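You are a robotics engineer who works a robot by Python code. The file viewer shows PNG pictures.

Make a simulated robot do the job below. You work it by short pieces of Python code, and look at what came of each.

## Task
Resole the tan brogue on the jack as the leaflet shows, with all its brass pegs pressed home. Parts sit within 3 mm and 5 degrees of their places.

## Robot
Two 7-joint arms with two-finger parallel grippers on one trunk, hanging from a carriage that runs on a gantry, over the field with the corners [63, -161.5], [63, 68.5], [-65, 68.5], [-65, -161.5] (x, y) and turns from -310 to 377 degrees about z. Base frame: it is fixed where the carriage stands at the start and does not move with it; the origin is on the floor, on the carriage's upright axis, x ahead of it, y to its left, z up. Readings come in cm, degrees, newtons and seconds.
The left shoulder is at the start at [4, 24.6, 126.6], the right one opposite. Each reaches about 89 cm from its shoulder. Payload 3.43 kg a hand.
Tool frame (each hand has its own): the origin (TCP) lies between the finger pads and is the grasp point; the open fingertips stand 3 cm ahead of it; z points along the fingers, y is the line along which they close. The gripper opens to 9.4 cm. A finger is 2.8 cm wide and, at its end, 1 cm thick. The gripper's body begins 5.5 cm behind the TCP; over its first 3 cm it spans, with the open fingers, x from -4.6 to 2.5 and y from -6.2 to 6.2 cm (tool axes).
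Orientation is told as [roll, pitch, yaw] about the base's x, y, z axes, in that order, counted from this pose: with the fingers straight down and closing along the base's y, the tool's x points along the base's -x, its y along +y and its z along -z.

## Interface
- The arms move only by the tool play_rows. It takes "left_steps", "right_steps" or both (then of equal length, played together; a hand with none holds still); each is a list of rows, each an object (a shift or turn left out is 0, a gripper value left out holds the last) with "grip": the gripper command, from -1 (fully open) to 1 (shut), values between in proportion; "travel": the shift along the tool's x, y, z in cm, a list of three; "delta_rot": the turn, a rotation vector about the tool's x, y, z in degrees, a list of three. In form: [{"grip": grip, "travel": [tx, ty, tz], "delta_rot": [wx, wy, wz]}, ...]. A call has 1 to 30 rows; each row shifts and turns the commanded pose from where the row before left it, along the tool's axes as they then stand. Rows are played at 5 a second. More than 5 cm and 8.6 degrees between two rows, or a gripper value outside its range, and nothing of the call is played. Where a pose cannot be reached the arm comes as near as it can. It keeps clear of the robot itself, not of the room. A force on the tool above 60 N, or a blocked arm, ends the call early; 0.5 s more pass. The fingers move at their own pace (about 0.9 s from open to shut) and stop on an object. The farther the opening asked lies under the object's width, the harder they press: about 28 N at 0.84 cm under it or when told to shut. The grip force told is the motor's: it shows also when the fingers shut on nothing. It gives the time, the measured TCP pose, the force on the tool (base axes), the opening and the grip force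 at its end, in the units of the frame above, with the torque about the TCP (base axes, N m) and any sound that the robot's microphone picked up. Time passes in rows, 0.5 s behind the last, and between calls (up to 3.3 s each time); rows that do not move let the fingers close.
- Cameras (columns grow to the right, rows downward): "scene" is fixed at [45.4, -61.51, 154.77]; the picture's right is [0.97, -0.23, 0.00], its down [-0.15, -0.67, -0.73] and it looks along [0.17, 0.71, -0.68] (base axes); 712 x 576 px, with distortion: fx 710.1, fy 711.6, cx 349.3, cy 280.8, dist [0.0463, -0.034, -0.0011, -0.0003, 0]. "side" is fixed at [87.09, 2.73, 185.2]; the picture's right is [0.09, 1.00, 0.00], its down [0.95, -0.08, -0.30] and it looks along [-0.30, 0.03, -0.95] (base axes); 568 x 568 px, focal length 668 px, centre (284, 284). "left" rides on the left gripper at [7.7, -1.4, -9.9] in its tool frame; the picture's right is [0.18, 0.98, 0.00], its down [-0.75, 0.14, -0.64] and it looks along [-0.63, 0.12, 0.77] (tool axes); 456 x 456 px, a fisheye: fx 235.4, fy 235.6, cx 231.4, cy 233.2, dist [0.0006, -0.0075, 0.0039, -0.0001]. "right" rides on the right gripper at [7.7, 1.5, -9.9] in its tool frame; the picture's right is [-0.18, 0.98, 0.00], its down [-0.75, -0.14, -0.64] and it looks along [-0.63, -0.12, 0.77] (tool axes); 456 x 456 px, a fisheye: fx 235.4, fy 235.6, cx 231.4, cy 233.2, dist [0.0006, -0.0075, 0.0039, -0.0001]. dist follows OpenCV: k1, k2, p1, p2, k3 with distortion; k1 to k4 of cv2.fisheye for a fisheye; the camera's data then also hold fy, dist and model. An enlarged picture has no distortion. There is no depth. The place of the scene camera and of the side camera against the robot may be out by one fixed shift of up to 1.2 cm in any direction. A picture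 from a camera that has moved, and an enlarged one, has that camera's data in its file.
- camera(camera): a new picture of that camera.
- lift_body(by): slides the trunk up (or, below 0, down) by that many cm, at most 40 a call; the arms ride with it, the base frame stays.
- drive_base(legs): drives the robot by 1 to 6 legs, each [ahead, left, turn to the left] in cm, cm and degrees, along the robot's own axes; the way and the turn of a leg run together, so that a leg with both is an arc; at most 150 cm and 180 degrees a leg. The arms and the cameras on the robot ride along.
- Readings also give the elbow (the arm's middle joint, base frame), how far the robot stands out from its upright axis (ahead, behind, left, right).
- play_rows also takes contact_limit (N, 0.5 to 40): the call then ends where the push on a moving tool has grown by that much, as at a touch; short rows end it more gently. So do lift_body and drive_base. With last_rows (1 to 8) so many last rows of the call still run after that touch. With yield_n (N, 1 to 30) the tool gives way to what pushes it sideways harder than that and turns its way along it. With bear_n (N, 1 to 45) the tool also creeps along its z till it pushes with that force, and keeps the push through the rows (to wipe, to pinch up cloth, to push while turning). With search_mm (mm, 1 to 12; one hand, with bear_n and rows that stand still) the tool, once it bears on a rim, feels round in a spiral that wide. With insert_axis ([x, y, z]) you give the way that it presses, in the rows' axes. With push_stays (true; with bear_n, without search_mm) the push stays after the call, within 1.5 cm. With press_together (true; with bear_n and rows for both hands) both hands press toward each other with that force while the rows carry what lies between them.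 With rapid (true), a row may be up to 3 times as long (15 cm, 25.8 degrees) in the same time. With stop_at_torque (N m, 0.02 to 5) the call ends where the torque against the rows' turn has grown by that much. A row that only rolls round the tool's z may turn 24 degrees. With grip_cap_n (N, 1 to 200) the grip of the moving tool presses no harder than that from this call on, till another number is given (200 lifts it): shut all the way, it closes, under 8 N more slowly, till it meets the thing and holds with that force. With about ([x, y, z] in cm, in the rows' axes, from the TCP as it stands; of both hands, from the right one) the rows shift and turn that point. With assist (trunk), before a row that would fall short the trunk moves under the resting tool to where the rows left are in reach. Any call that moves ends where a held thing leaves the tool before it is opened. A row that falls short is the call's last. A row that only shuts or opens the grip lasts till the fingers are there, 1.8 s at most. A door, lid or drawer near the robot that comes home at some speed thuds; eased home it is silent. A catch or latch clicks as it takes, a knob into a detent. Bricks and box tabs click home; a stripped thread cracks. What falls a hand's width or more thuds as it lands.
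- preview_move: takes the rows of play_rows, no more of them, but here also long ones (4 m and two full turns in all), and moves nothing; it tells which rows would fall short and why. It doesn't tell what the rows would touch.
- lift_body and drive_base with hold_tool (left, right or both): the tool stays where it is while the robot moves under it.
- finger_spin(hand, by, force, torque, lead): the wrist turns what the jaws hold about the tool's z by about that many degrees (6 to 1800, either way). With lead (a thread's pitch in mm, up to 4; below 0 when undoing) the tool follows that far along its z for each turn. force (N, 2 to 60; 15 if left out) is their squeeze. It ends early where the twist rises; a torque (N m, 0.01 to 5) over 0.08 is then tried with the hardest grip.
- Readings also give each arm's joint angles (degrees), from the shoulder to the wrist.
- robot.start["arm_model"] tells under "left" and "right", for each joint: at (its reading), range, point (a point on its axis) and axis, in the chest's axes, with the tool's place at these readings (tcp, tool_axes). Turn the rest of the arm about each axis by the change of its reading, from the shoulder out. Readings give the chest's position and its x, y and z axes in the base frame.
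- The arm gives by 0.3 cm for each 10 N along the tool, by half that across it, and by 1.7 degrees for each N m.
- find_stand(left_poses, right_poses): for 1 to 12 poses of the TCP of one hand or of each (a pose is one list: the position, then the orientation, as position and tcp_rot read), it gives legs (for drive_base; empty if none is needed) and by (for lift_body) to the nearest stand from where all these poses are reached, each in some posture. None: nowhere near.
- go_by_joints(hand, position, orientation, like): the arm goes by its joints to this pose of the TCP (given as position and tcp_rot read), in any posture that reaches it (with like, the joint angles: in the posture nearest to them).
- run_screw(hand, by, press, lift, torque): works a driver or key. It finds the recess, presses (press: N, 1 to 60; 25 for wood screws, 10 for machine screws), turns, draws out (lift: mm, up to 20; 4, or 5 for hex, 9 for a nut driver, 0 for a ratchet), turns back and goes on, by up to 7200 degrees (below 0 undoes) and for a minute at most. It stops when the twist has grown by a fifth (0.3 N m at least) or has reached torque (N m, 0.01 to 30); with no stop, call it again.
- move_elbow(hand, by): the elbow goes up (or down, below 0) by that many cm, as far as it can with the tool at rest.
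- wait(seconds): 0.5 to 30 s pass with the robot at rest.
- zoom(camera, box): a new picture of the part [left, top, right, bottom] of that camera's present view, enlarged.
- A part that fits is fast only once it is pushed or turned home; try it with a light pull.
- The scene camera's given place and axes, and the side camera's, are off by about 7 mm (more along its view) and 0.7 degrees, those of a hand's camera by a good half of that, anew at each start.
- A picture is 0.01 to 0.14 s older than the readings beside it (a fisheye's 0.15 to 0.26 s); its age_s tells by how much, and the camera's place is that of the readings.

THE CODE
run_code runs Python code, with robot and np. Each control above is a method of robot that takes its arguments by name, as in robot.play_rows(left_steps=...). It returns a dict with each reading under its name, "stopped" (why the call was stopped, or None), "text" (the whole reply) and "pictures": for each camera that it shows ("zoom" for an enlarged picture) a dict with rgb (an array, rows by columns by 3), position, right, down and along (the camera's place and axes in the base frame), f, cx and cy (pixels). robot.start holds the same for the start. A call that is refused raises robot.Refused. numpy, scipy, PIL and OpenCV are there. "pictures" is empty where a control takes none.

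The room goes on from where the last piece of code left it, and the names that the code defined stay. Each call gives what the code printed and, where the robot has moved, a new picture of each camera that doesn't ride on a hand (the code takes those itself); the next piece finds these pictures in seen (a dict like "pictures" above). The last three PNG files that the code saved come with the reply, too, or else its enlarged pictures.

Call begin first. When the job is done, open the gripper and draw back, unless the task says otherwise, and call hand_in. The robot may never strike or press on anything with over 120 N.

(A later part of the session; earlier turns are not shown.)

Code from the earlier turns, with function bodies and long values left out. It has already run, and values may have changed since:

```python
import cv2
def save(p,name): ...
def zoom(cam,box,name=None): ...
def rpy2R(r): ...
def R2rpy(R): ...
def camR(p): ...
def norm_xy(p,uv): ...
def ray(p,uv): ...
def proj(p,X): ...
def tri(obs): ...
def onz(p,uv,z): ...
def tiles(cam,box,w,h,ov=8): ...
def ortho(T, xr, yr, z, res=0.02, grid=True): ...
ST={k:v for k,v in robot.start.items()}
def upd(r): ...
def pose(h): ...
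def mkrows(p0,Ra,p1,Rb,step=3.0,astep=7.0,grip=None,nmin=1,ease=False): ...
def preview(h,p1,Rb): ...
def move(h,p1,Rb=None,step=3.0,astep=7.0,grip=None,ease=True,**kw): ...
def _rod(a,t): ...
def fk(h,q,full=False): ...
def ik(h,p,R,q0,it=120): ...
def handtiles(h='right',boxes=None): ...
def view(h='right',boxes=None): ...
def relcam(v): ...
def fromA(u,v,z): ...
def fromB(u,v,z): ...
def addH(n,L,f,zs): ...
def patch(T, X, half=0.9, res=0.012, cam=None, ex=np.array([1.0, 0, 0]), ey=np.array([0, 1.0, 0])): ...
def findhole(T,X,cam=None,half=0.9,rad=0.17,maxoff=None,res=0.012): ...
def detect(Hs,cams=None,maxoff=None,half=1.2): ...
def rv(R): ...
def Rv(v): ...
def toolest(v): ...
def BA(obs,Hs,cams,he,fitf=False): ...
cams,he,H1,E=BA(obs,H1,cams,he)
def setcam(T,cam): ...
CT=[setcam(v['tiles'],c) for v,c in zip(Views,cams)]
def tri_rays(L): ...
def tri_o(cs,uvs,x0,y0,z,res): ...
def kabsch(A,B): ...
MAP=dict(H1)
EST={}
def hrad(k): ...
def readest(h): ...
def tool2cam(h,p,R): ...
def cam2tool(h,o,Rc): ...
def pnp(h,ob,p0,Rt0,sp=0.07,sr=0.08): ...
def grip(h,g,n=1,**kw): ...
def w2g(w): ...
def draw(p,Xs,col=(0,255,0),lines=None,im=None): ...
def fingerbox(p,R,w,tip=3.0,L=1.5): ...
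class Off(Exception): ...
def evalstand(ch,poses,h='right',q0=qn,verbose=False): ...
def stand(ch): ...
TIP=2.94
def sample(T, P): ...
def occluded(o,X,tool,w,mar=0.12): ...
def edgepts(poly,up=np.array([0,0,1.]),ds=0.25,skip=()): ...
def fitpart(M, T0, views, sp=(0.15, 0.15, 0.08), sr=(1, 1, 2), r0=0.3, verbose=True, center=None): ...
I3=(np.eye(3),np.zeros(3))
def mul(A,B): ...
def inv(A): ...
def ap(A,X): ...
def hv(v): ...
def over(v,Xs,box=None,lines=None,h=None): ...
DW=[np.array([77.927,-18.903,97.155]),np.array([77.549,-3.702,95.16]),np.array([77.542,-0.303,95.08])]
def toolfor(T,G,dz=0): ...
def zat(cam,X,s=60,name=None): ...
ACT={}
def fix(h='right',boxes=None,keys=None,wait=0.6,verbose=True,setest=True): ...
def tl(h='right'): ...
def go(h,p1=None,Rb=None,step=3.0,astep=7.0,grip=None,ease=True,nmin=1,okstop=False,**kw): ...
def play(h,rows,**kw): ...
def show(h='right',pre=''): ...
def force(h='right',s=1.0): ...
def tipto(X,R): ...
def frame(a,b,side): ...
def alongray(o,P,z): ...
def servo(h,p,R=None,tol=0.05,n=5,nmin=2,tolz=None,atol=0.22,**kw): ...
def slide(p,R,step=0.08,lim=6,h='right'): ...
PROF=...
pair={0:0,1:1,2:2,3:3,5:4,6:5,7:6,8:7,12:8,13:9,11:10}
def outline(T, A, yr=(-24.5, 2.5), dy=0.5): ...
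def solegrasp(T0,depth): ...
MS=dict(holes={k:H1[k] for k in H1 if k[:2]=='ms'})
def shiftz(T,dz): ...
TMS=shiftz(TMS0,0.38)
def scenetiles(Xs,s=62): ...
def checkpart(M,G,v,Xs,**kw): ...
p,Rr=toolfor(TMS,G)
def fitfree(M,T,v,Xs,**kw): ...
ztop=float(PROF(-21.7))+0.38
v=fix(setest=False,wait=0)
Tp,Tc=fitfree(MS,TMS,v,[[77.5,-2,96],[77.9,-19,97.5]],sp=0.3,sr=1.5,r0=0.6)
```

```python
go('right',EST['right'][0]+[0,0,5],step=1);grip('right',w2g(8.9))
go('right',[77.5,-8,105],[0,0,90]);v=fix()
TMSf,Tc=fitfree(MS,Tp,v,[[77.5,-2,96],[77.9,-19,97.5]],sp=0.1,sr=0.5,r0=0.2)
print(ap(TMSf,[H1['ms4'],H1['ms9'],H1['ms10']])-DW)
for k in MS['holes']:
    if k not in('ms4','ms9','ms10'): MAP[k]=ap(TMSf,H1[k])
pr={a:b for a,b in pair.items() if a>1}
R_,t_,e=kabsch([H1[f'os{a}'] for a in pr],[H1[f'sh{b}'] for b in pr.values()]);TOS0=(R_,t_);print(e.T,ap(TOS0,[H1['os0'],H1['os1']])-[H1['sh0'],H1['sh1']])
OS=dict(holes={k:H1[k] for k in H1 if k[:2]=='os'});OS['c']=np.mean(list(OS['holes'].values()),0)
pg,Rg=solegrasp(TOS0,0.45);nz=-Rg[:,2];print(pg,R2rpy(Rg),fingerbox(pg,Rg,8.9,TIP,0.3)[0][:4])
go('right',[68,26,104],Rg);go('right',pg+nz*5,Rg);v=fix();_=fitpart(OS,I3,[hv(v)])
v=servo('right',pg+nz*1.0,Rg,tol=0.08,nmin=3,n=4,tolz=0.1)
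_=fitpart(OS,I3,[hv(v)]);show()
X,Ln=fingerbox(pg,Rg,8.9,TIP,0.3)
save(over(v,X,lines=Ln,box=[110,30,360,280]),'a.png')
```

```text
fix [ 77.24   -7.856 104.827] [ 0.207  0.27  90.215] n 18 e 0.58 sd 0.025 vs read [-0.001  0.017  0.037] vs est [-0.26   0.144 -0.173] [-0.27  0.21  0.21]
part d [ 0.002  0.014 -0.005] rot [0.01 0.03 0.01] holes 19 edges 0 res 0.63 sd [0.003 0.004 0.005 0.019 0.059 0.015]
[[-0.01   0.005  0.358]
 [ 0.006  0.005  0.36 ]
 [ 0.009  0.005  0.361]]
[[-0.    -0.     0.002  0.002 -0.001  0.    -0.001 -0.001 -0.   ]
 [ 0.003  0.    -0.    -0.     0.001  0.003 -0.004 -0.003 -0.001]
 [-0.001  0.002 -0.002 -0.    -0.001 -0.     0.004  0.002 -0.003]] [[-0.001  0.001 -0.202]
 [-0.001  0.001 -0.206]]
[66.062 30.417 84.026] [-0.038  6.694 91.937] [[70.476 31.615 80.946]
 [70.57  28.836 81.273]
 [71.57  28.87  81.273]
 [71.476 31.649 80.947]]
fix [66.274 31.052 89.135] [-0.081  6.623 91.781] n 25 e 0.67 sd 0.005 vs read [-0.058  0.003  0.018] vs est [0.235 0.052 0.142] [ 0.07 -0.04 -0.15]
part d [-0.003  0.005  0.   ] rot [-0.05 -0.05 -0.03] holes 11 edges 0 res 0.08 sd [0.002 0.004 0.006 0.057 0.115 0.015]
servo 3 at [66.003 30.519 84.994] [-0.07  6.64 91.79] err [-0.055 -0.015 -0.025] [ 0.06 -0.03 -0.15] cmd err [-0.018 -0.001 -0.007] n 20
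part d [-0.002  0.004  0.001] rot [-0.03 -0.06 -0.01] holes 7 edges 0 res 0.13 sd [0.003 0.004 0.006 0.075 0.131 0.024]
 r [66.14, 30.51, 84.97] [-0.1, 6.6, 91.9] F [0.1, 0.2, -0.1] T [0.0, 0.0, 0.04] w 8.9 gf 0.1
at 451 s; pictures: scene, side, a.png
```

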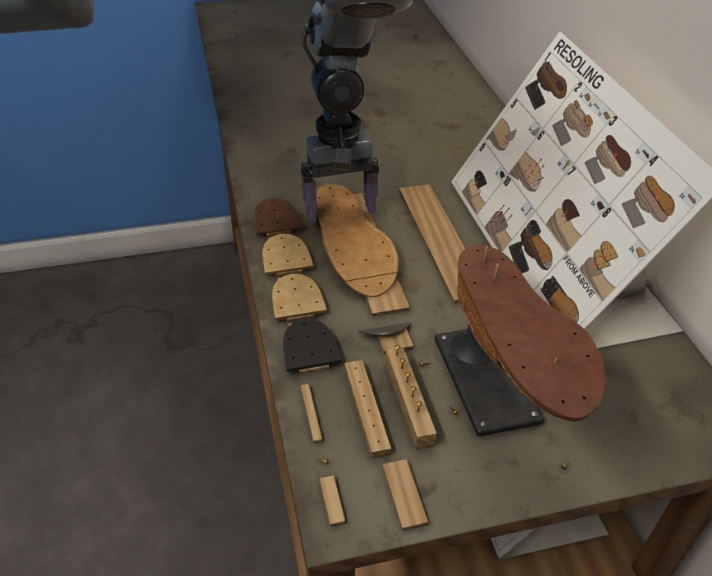

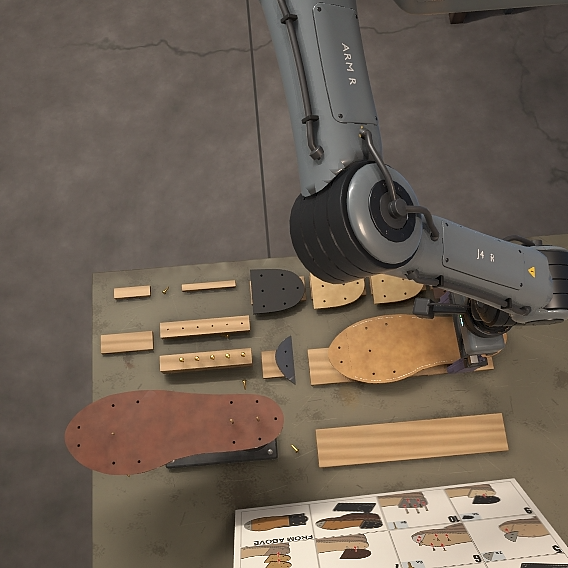

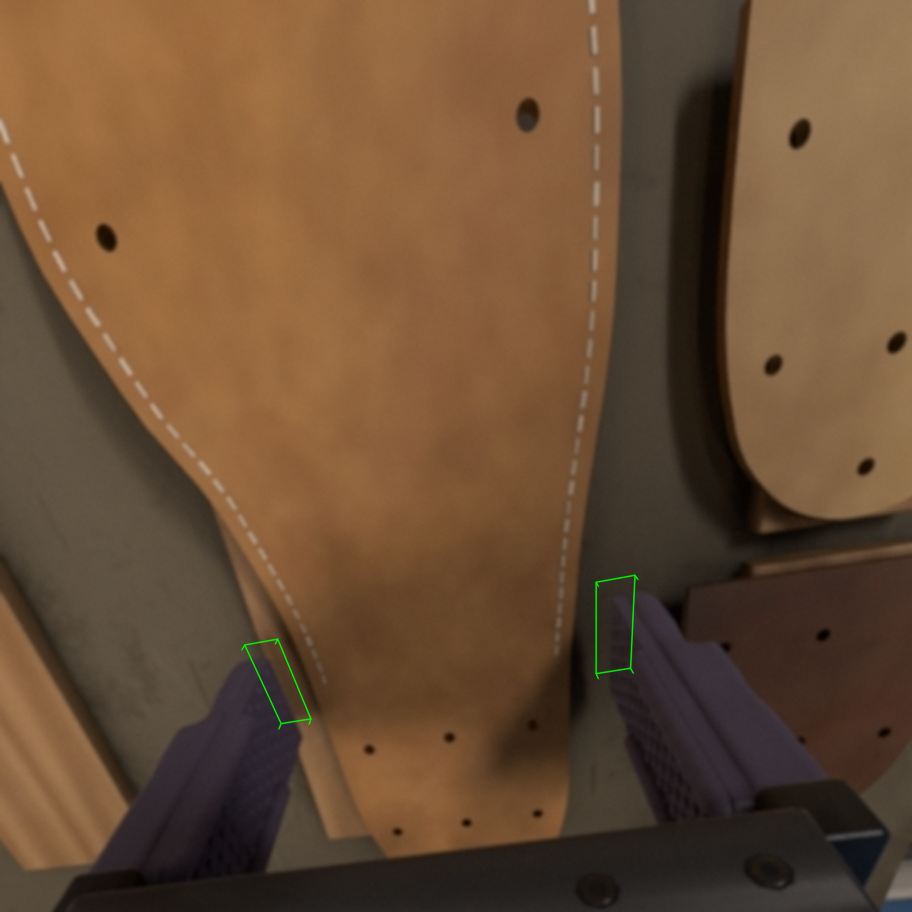

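```python
v=servo('right',pg-nz*0.05,Rg,tol=0.1,nmin=1,n=4,tolz=0.05,atol=0.5)
for k in list(MAP):
    if k[:2]=='os': MAP.pop(k)
grip('right',w2g(8.0));grip('right',1,grip_cap_n=200);grip('right',1,n=3);show()
v=fix(setest=False,wait=0);Tp=fitpart(OS,I3,[hv(v)],sp=(0.2,0.2,0.1),r0=0.5);G=mul(inv(tl()),Tp)
go('right',EST['right'][0]+[0,0,2.5],step=0.8);show();v=fix(wait=0)
Tp=fitpart(OS,mul(tl(),G),[hv(v)],sp=(0.1,0.1,0.1),sr=2,r0=0.5);G=mul(inv(tl()),Tp)
TOS=shiftz(TOS0,0.86)
assert ST['right_grip_width']>7
p,Rr=toolfor(TOS,G);print(p,R2rpy(Rr))
MSK={k:MAP.pop(k) for k in list(MAP) if k[:2]=='ms'}
go('right',[68,29,106],step=2.2);go('right',p+[0,0,5.5],Rr,step=2.2);v=fix()
Tp,Tc=checkpart(OS,G,v,[[77.5,-2,101.5],[77.9,-19,103]],sp=0.2,sr=2,r0=0.7);G=mul(inv(tl()),Tp)
p,Rr=toolfor(TOS,G);print(p,R2rpy(Rr))
v=servo('right',p+[0,0,3.0],Rr,tol=0.1,nmin=2,n=2,tolz=0.2)
Tp,Tc=checkpart(OS,G,v,[[77.5,-2,99],[77.9,-19,101]],sp=0.1,sr=1,r0=0.5);G=mul(inv(tl()),Tp)
print(ap(Tp,[H1['os4'],H1['os9'],H1['os10']])-DW)
save(Tc[0],'a.png');save(v['full'],'b.png')
```

```text
servo 1 at [66.035 30.342 83.943] [-0.07  6.64 91.78] err [-0.027 -0.069 -0.033] [ 0.05 -0.03 -0.15] cmd err [-0.009 -0.016 -0.008] n 17
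 r [66.04, 30.29, 83.81] [-0.1, 6.6, 91.9] F [0.1, -0.1, 0.2] T [-0.02, -0.03, -0.01] w 7.69 gf 28.3
fix [66.044 30.341 83.924] [-0.057  6.656 91.778] n 12 e 0.72 sd 0.013 vs read [-0.049  0.016  0.004] vs est [-0.01  -0.054 -0.044] [-0.02  0.02 -0.01]
part d [-0.055 -0.005 -0.015] rot [-0.04 -0.03  0.12] holes 7 edges 0 res 0.17 sd [0.003 0.004 0.005 0.071 0.125 0.023]
 r [66.02, 30.29, 86.49] [-0.1, 6.5, 91.9] F [0.4, 0.7, -0.3] T [0.04, -0.01, -0.01] w 7.69 gf 28.6
fix [65.979 30.34  86.358] [-0.099  6.523 91.755] n 13 e 0.80 sd 0.014 vs read [-0.113  0.042 -0.144] vs est [-0.075 -0.056 -0.111] [ 0.12 -0.02 -0.02]
part d [0.003 0.004 0.014] rot [ 0.06  0.24 -0.03] holes 7 edges 0 res 0.29 sd [0.003 0.005 0.008 0.08  0.173 0.03 ]
[77.401 -5.884 98.688] [-0.245  9.693 89.722]
fix [ 77.51   -5.986 104.184] [ 0.006  9.61  89.969] n 16 e 0.28 sd 0.034 vs read [-0.057 -0.087 -0.059] vs est [ 0.109 -0.101 -0.003] [0.08 0.25 0.2 ]
part d [-0.001 -0.007 -0.01 ] rot [ 0.44 -0.2   0.09] holes 17 edges 0 res 0.29 sd [0.002 0.003 0.004 0.017 0.054 0.013]
[77.415 -5.863 98.664] [-0.047 10.134 89.668]
servo 2 at [ 77.441  -5.734 101.653] [-0.31 10.11 89.39] err [ 0.026  0.129 -0.011] [ 0.02 -0.26 -0.23] cmd err [ 0.012  0.053 -0.007] n 16
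part d [ 0.    -0.002 -0.013] rot [ 0.13  0.01 -0.  ] holes 18 edges 0 res 0.33 sd [0.002 0.003 0.003 0.017 0.053 0.013]
[[-0.02   0.126  3.818]
 [ 0.045  0.127  3.858]
 [ 0.06   0.128  3.863]]
at 470 s; pictures: scene, side, a.png, b.png
```

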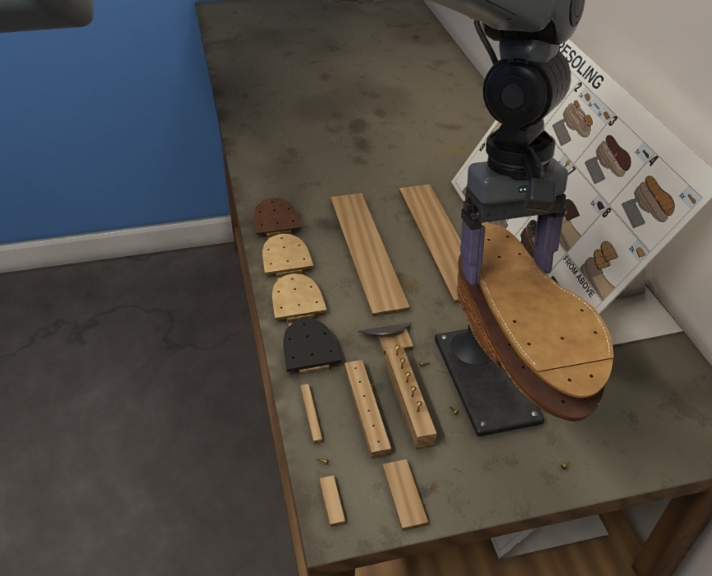

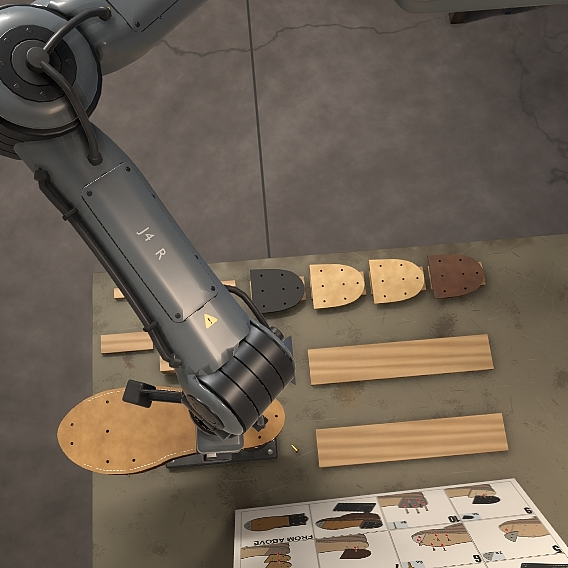

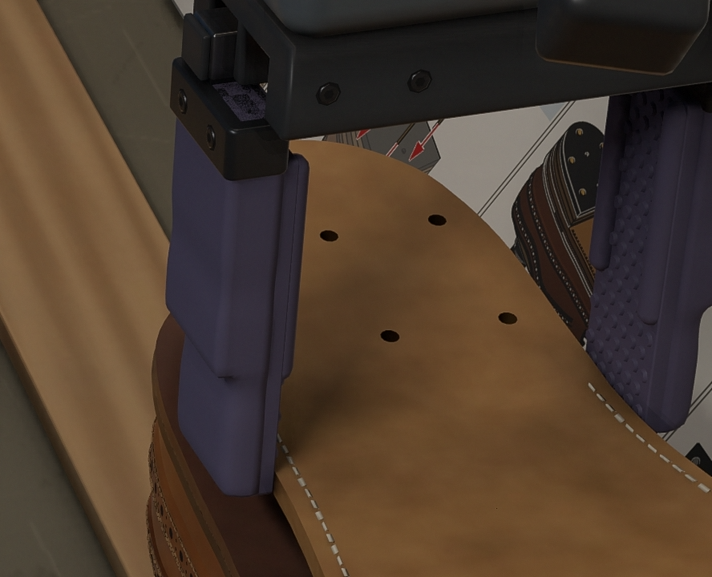

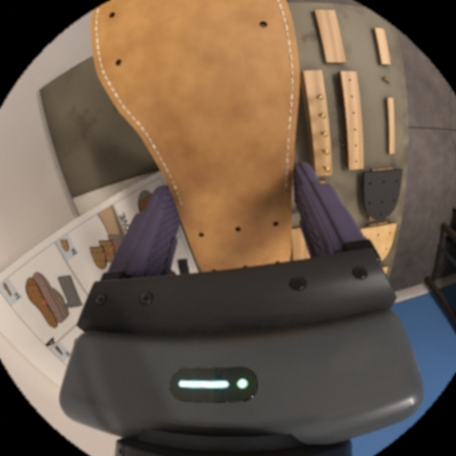

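```python
p,Rr=toolfor(TOS,G)
v=servo('right',p+[0,0,2.85],Rr,tol=0.06,nmin=2,n=4,tolz=0.1,atol=0.3)
Tp,Tc=checkpart(OS,G,v,[[77.5,-2,99],[77.9,-19,101]],sp=0.1,sr=1,r0=0.5);G=mul(inv(tl()),Tp);print(ap(Tp,[H1['os4'],H1['os9'],H1['os10']])-DW)
p,Rr=toolfor(TOS,G)
r,F=slide(p+[0,0,0.8],Rr,step=0.08,lim=6)
v=fix(setest=False,wait=0);print(v['tp']-p)
Tp,Tc=checkpart(OS,G,v,[[77.5,-2,97],[77.9,-19,98.5]],sp=0.1,sr=1.0,r0=0.5);G=mul(inv(tl()),Tp)
print(ap(Tp,[H1['os4'],H1['os9'],H1['os10']])-DW)
save(Tc[0],'a.png');save(Tc[1],'b.png')
```

```text
servo 2 at [ 77.38   -5.815 101.513] [-0.32 10.09 89.39] err [-0.034  0.042 -0.004] [ 0.17 -0.26 -0.23] cmd err [-0.008  0.01   0.004] n 16
part d [ 0.001  0.    -0.004] rot [ 0.12 -0.    0.  ] holes 18 edges 0 res 0.31 sd [0.002 0.003 0.003 0.017 0.054 0.013]
[[-0.081  0.043  3.653]
 [-0.016  0.049  3.729]
 [-0.     0.05   3.741]]
STOPPED stopped in row 21 (right hand): the force on the tool changed by as much as was asked; the comm
slide: z left 0.75 F [0.3 0.8 0.2] T [-0.04  0.01  0.03]
fix [ 77.443  -5.859 100.187] [ 0.281 10.358 90.002] n 16 e 0.20 sd 0.031 vs read [ 0.02   0.    -0.037] vs est [ 0.032 -0.008 -0.026] [-0.08  0.43  0.36]
[ 0.029 -0.005  1.526]
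part d [-0.001 -0.064 -0.233] rot [4.95 0.03 0.01] holes 18 edges 0 res 0.39 sd [0.002 0.003 0.004 0.018 0.058 0.013]
[[ 0.09  -0.129  1.407]
 [-0.001 -0.021  2.736]
 [-0.016 -0.025  3.027]]
at 479 s; pictures: scene, side, a.png, b.png
```

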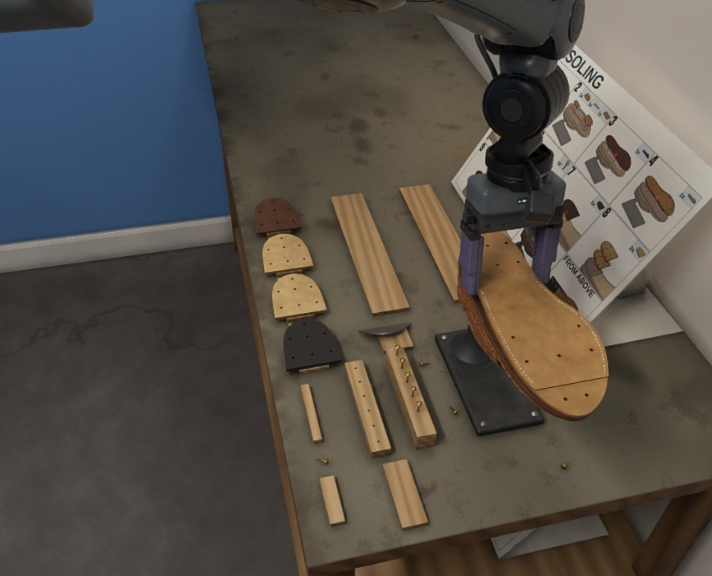

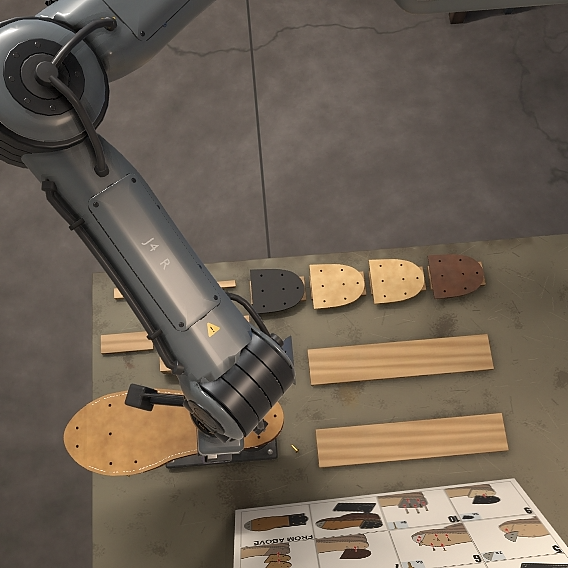

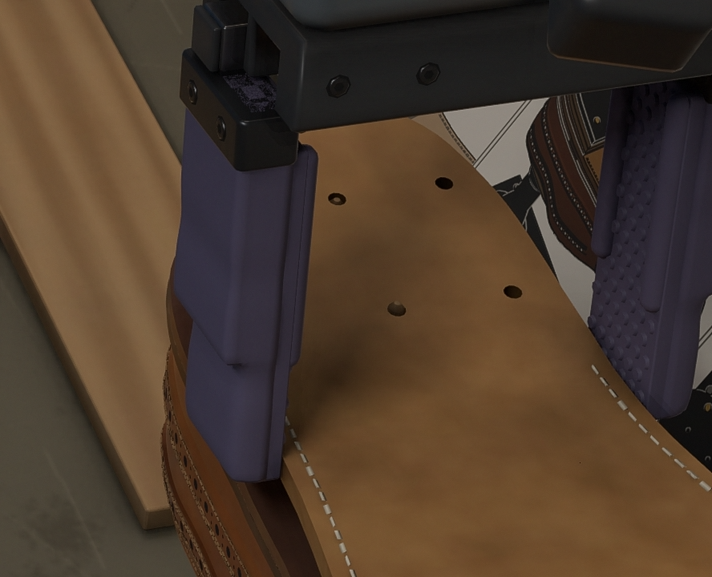

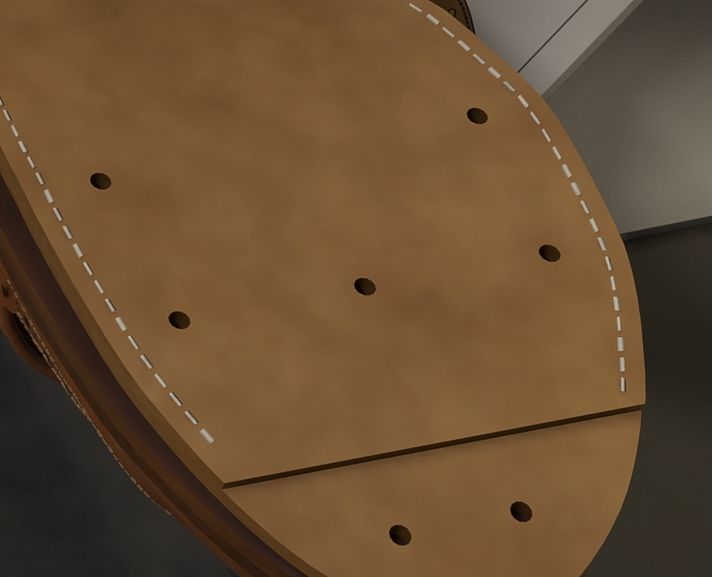

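```python
EST['right']=(EST['right'][0],ACT['right'][1])
p,Rr=toolfor(TOS,G);print(p,R2rpy(Rr))
r=go('right',p+[0,0,1.8],Rr,step=0.1,astep=0.5,ease=False,contact_limit=8,okstop=True);print(force())
v=fix(setest=False,wait=0);print(v['tp']-p)
Tp,Tc=checkpart(OS,G,v,[[77.5,-2,97],[77.9,-19,99.5]],sp=0.2,sr=2.0,r0=0.7);G=mul(inv(tl()),Tp)
print(ap(Tp,[H1['os4'],H1['os9'],H1['os10']])-DW)
save(Tc[0],'a.png')
```

```text
[77.416 -5.633 98.492] [-0.089 15.332 89.625]
(array([ 1. ,  3.7, -1.3]), array([ 0.11,  0.  , -0.02]))
fix [ 77.385  -5.681 100.365] [-0.079 14.775 89.332] n 16 e 0.23 sd 0.031 vs read [-0.073 -0.033 -0.036] vs est [-0.031 -0.047  0.073] [ 0.56  0.   -0.3 ]
[-0.031 -0.047  1.873]
part d [ 0.006 -0.013 -0.042] rot [0.95 0.06 0.  ] holes 18 edges 0 res 0.53 sd [0.003 0.003 0.004 0.018 0.057 0.015]
[[-0.091 -0.072  2.424]
 [-0.019 -0.028  2.827]
 [-0.    -0.026  2.912]]
at 483 s; pictures: scene, side, a.png
```

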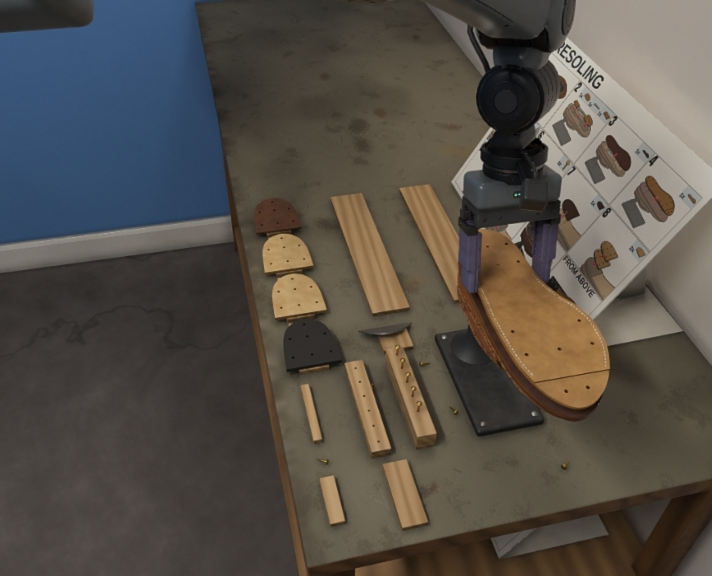

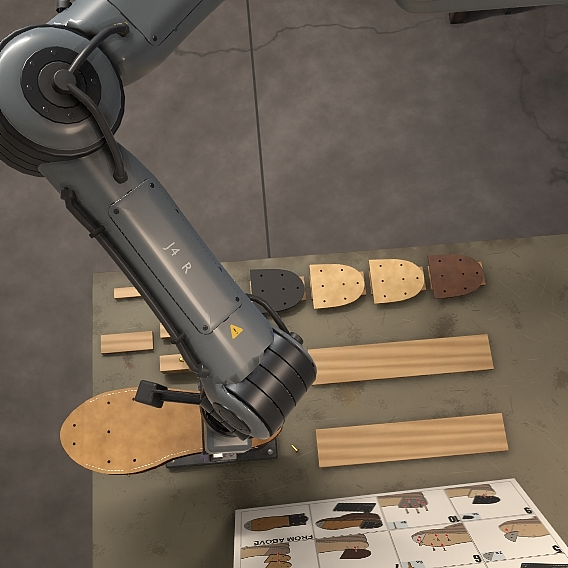

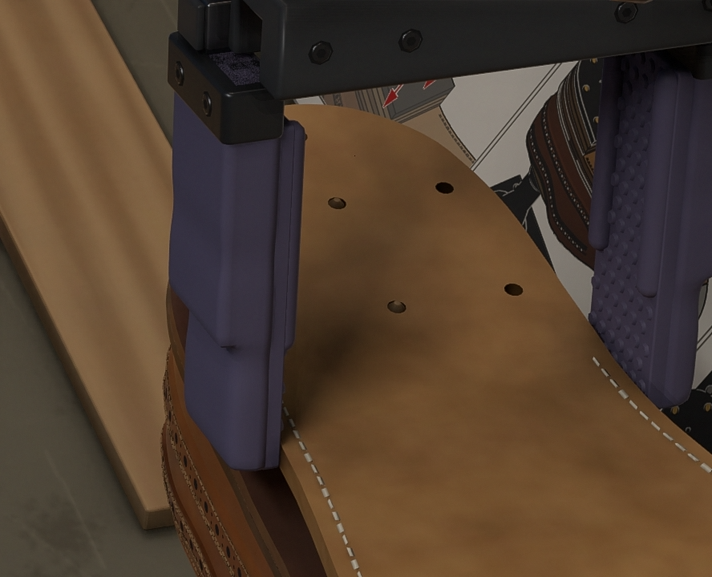

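```python
def stage(M,G,T,dz,bias,keys,Xs,lim=7):
    p,Rr=toolfor(T,G)
    r=go('right',p+[0,0,dz]+bias,Rr,step=0.08,astep=0.5,ease=False,contact_limit=lim,okstop=True);F,_=force(s=0.6)
    v=fix(setest=False,wait=0,verbose=False)
    Tc=scenetiles(Xs);Tp=fitpart(M,mul(tl(),G),[hv(v),(Tc,(v['tp'],v['tR']),ST['right_grip_width'])],sp=0.2,sr=2.0,r0=0.7,verbose=False);G=mul(inv(tl()),Tp)
    print('dz',dz,'F',F,'holes',(ap(Tp,[H1[k] for k in keys])-DW[-len(keys):]).ravel(),'rot',np.degrees(rv(Tp[0]@T[0].T)).round(2))
    return G,F,Tp,Tc,r
bias=np.array([0.02,0.1,0]);ks=['os4','os9','os10'];Xs=[[77.5,-2,97],[77.9,-19,99]]
for dz in (1.75,1.3,0.85):
    G,F,Tp,Tc,r=stage(OS,G,TOS,dz,bias,ks,Xs)
    bias[:2]+=F[:2]*0.015
    if r['stopped']:break
save(Tc[0],'a.png');save(Tc[1],'b.png');print(bias,R2rpy(EST['right'][1]))
```

```text
dz 1.75 F [-1.2 -1.9 -1.4] holes [-0.027 -0.072  2.048 -0.022 -0.     2.759 -0.018  0.001  2.913] rot [ 2.67 -0.02 -0.03]
dz 1.3 F [-1.6  0.6  4.4] holes [ 0.041 -0.122  1.392  0.026 -0.012  2.714  0.026 -0.016  3.004] rot [4.95 0.14 0.03]
dz 0.85 F [ 2.2  1.5 -1.3] holes [-0.005 -0.09   1.234 -0.018 -0.012  2.037 -0.019 -0.011  2.212] rot [ 3.02 -0.24  0.05]
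[0.011 0.103 0.   ] [-0.123 24.121 89.552]
at 489 s; pictures: scene, side, a.png, b.png
```

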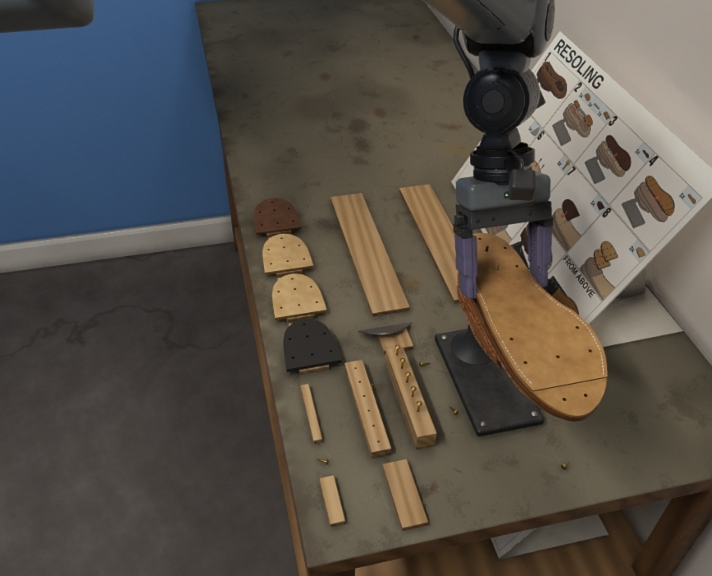

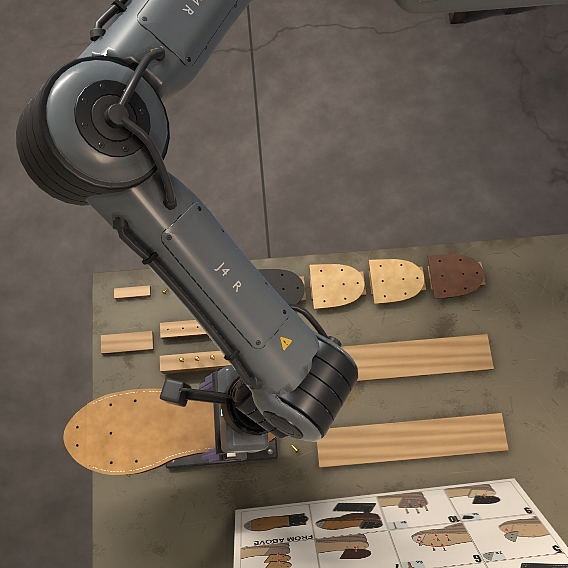

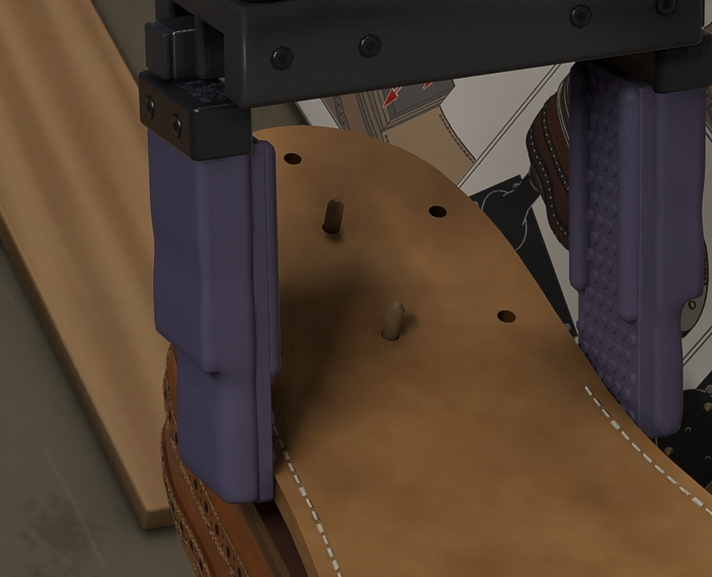

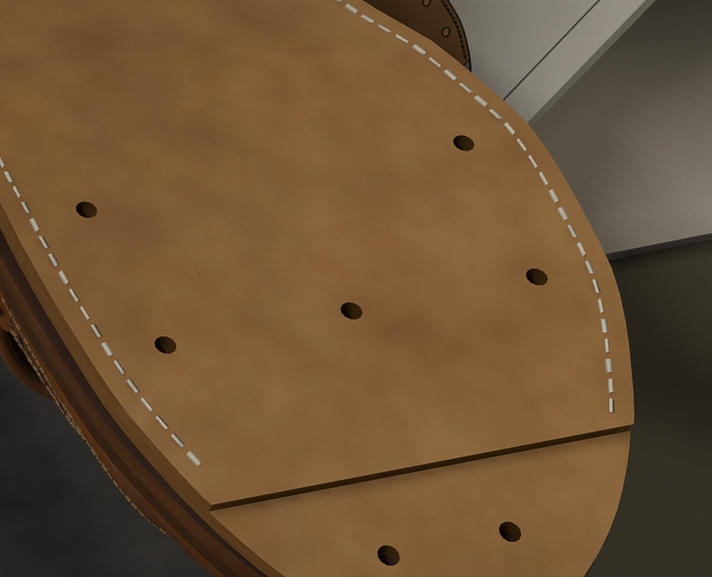

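```python
def lookheld(M,G,T,keys,Xs):
    v=fix(setest=False,wait=0,verbose=False)
    Tc=scenetiles(Xs);Tp=fitpart(M,T if G is None else mul(tl(),G),[hv(v),(Tc,(v['tp'],v['tR']),ST['right_grip_width'])],sp=0.2,sr=2.0,r0=0.7,verbose=False);G=mul(inv(tl()),Tp)
    print('holes',(ap(Tp,[H1[k] for k in keys])-DW[-len(keys):]).ravel(),'rot',np.degrees(rv(Tp[0]@TOS[0].T)).round(2))
    return G,Tp,Tc
for d in (0.4,0.3,0.3):
    r,F=slide(EST['right'][0]+[0,0,-d],EST['right'][1],step=0.06,lim=7)
    G,Tp,Tc=lookheld(OS,G,TOS,ks,Xs)
    if r['stopped']:break
save(Tc[0],'a.png');save(Tc[1],'b.png')
```

```text
slide: z left 0.00 F [-0.3  0.4  0.2] T [ 0.01 -0.02 -0.04]
holes [-0.001 -0.035  1.189 -0.019 -0.013  1.415 -0.021 -0.011  1.461] rot [ 0.85 -0.1   0.06]
slide: z left 0.00 F [-2.4  2.9 -0.1] T [ 0.02  0.01 -0.07]
holes [ 0.013 -0.017  1.03   0.016 -0.008  1.146  0.019 -0.006  1.167] rot [ 0.43  0.01 -0.03]
slide: z left 0.00 F [0.4 0.5 1.2] T [ 0.    0.05 -0.04]
holes [ 0.027 -0.007  0.929  0.017 -0.012  0.939  0.017 -0.01   0.937] rot [ 0.03 -0.01  0.02]
at 497 s; pictures: scene, side, a.png, b.png
```

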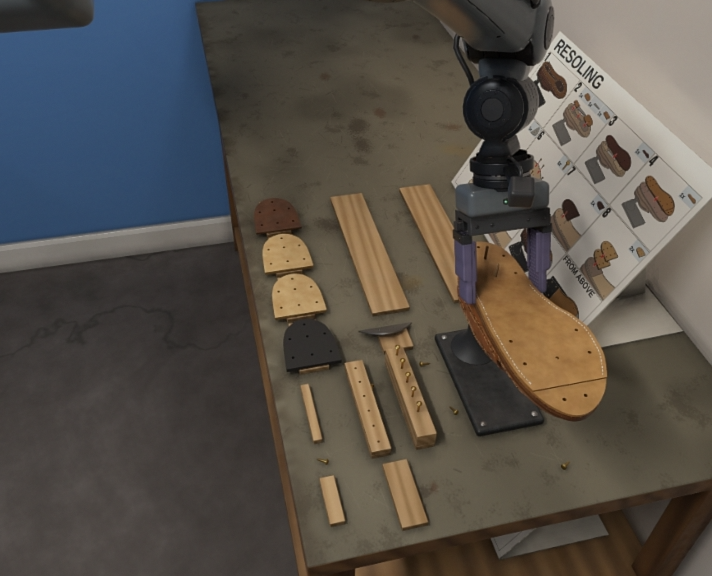

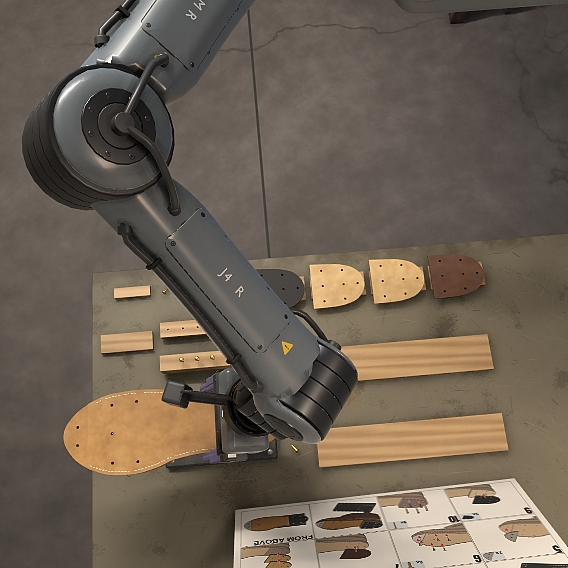

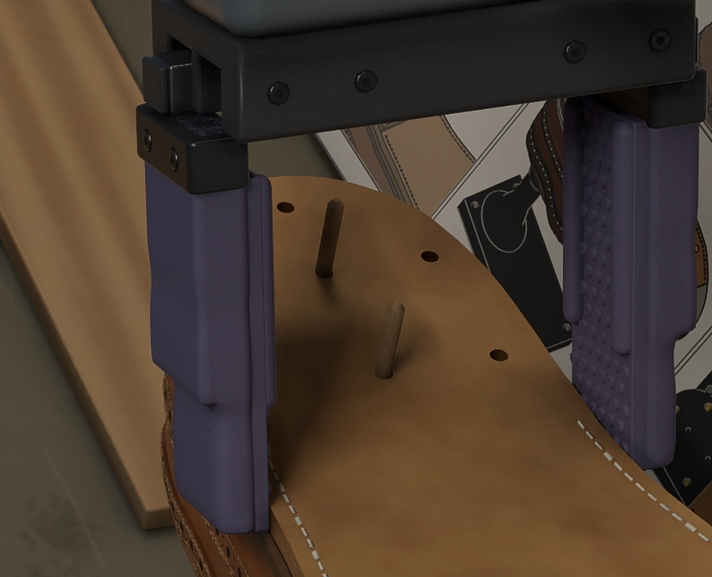

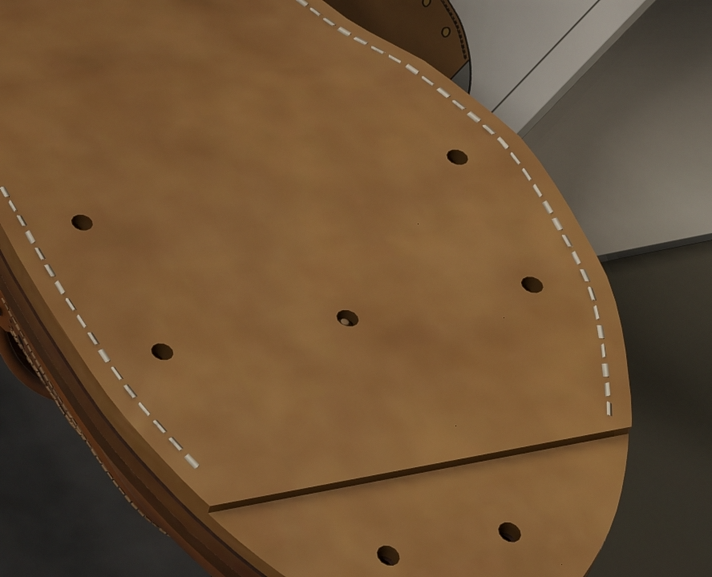

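```python
grip('right',w2g(9.0),n=4)
go('right',EST['right'][0]+[0,1,4.5],step=0.8)
go('right',[77.5,-12,106],[0,0,90]);v=fix()
TOSf,Tc=fitfree(OS,TOS,v,[[77.5,-2,96],[77.9,-19,97.5]],sp=0.1,sr=0.5,r0=0.3)
print(ap(TOSf,[H1[k] for k in ks])-DW)
for k in OS['holes']:
    if k not in ks: MAP[k]=ap(TOSf,H1[k])
v=fix()
save(Tc[0],'a.png');save(Tc[1],'b.png')
go('right',[66,10,104],[0,0,90]);go('right',[66,9,92],[0,0,90]);v1=fix()
go('right',[61,4,92],[0,0,170]);v2=fix()
go('right',[66,5,94],[0,0,20]);v3=fix()
save(np.hstack([ortho(T,[62,72],[1,8],80.9,0.0166) for T in (v1['T'],v2['T'],v3['T'])]),'c.png')
```

```text
fix [ 77.435 -12.019 106.171] [-0.13  -0.141 90.086] n 12 e 0.30 sd 0.043 vs read [-0.066  0.011 -0.081] vs est [-0.065 -0.019  0.171] [ 0.14 -0.13  0.09]
part d [ 0.014 -0.001  0.003] rot [ 0.04 -0.06 -0.  ] holes 23 edges 0 res 0.59 sd [0.002 0.003 0.005 0.019 0.059 0.012]
[[ 0.014  0.     0.862]
 [ 0.013 -0.004  0.873]
 [ 0.015 -0.002  0.87 ]]
fix [ 77.443 -12.022 106.151] [-0.116 -0.154 90.099] n 22 e 0.35 sd 0.006 vs read [-0.07  -0.003 -0.103] vs est [ 0.    -0.006 -0.   ] [0.01 0.01 0.01]
fix [66.094  8.994 91.788] [-0.148 -0.031 90.119] n 13 e 0.92 sd 0.014 vs read [-0.123  0.053  0.012] vs est [ 0.094 -0.006 -0.212] [ 0.03 -0.15  0.12]
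fix [61.049  3.951 92.181] [ -0.027  -0.121 169.586] n 30 e 0.41 sd 0.01 vs read [-0.046 -0.01  -0.038] vs est [ 0.049 -0.049  0.181] [ 0.05  0.11 -0.41]
fix [65.861  4.993 94.049] [ 0.024  0.033 20.34 ] n 36 e 0.52 sd 0.012 vs read [-0.031  0.024  0.028] vs est [-0.139 -0.007  0.049] [0.01 0.04 0.34]
at 522 s; pictures: scene, side, a.png, b.png, c.png
```

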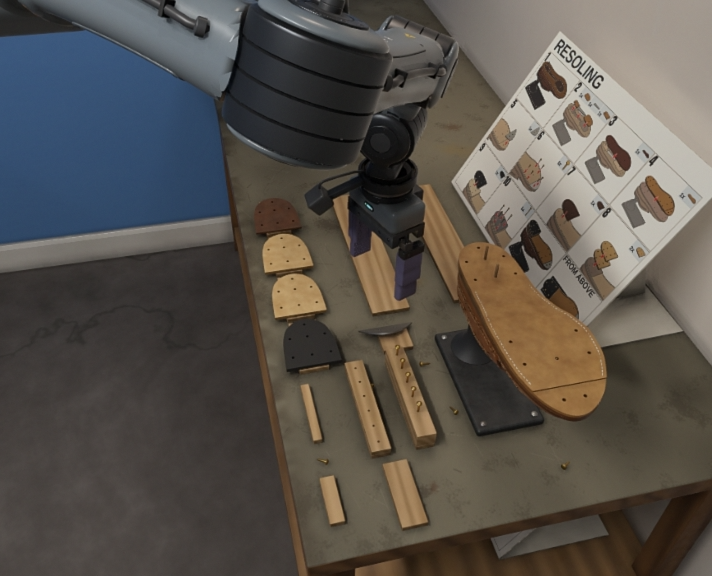

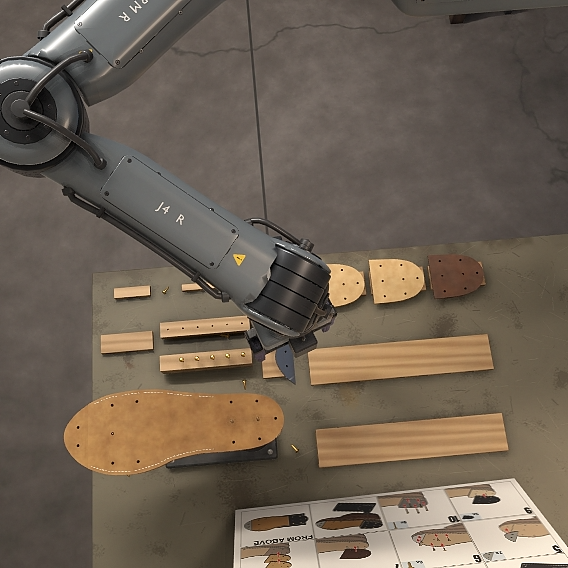

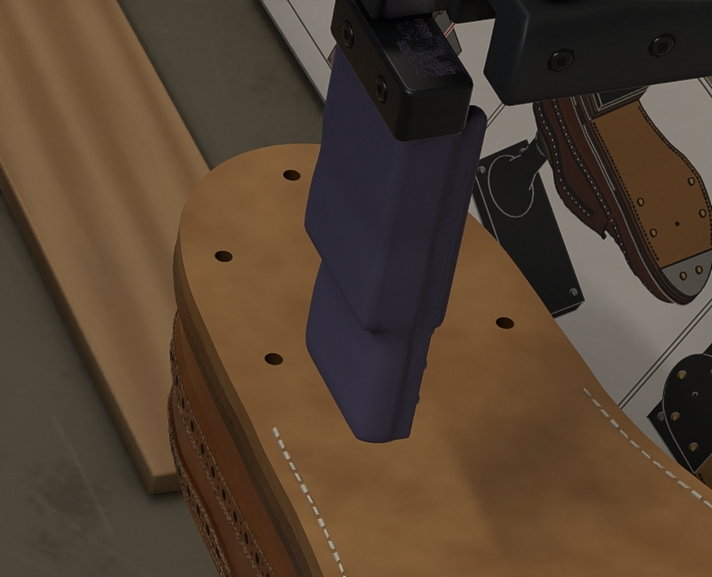

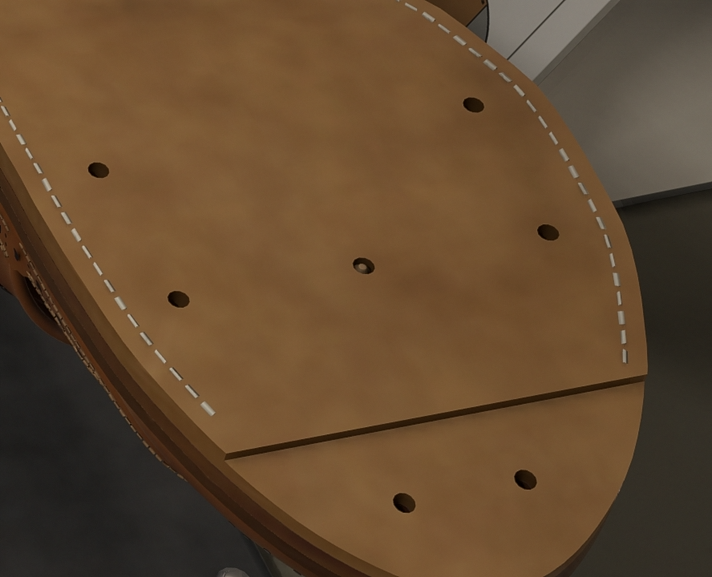

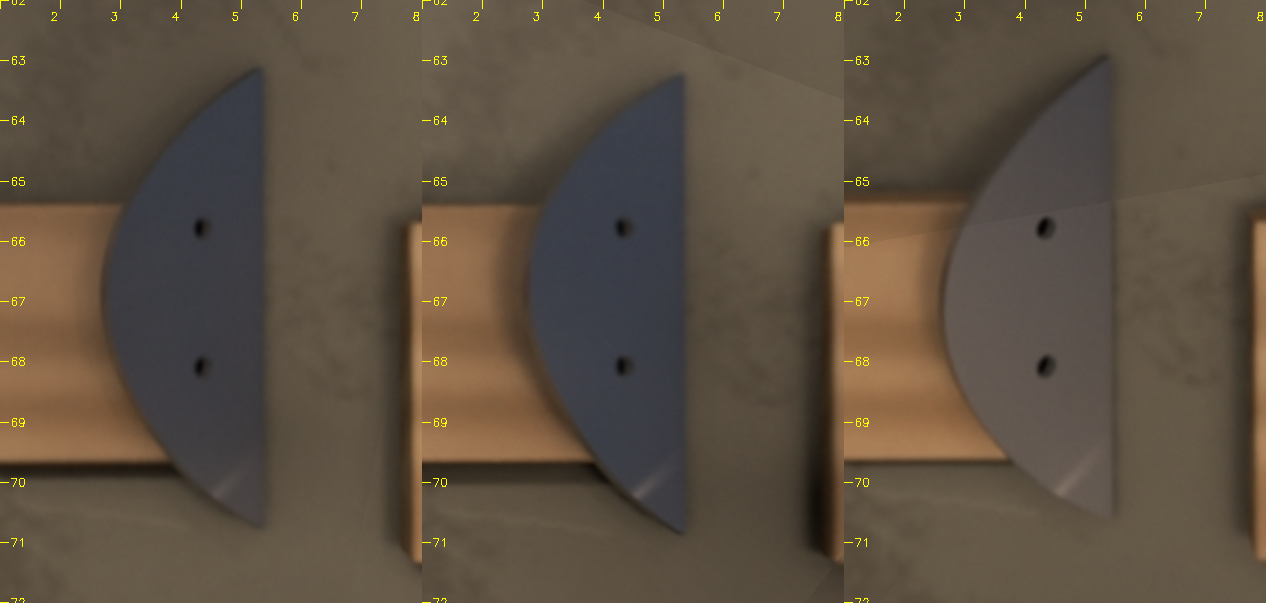

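```python
oc=[v1['cam'][0],v2['cam'][0],v3['cam'][0],cams[0][0],cams[1][0]]
def P1(u,v): return np.array([62+0.0166*v,1+0.0166*u,80.9])
def P2(u,v): return np.array([62+0.02*v,-1+0.02*u,81.0])
tA,e=tri_rays(list(zip(oc,[P1(262,68),P1(263,73),P1(264,53),P2(323,63),P2(288,43)])));print(tA,e)
tB,e=tri_rays(list(zip(oc,[P1(265,528),P1(263,535),P1(268,520),P2(323,456),P2(288,435)])));print(tB,e)
hm=(H1['tp0']+H1['tp1'])/2;print(hm,H1['tp1']-H1['tp0'])
ex=(H1['tp1']-H1['tp0']);ex[2]=0;ex/=np.linalg.norm(ex);ey=(tA+tB)/2-hm;ey-=ex*(ey@ex);print(np.linalg.norm(ey));ey/=np.linalg.norm(ey);FP=(np.c_[ex,ey,np.cross(ex,ey)],hm);print(np.degrees(np.arctan2(-ey[2],ey[1])))
def orthoF(T,Fr,xr,yr,res=0.01,z=0):
    xs=np.arange(xr[0],xr[1],res);ys=np.arange(yr[0],yr[1],res);P=ap(Fr,np.stack(np.broadcast_arrays(xs[None,:],ys[:,None],z),-1))
    out=np.zeros(P.shape,np.uint8);best=np.full(P.shape[:2],-1.)
    for p in T:
        c=(P-p['position'])@camR(p);uv=(c[...,:2]/c[...,2:]*p['f']+[p['cx'],p['cy']]).astype(np.float32);Hh,W=p['rgb'].shape[:2]
        m=np.minimum(np.minimum(uv[...,0],W-1-uv[...,0]),np.minimum(uv[...,1],Hh-1-uv[...,1]));m[c[...,2]<=0]=-9;k=(m>best)&(m>=0)
        if k.any(): im=cv2.remap(p['rgb'],uv[...,0],uv[...,1],cv2.INTER_LINEAR);out[k]=im[k];best[k]=m[k]
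    return out
hs=(MAP['os0']+MAP['os1'])/2;sl=np.radians(9.0);FT=(Rv([sl,0,0]),hs)
zs=zat('side',hs,45)
save(np.vstack([orthoF(CT[0],FP,[-4.5,4.5],[-2.3,1.8]),orthoF(v2['T'],FP,[-4.5,4.5],[-2.3,1.8]),orthoF([zs],FT,[-4.5,4.5],[-2.3,1.8]),]),'a.png')
save(np.vstack([orthoF([zs],FT,[-4.5,4.5],[-2.3,1.8]),orthoF([zat('scene',hs,60)],FT,[-4.5,4.5],[-2.3,1.8])]),'b.png')
```

```text
[63.054  5.477 80.187] [0.02  0.025 0.056 0.021 0.014]
[70.985  5.503 80.189] [0.031 0.014 0.018 0.023 0.007]
[66.923  4.34  80.919] [2.3   0.013 0.009]
1.3623009474093473
32.453674579320214
at 522 s; pictures: a.png, b.png
```

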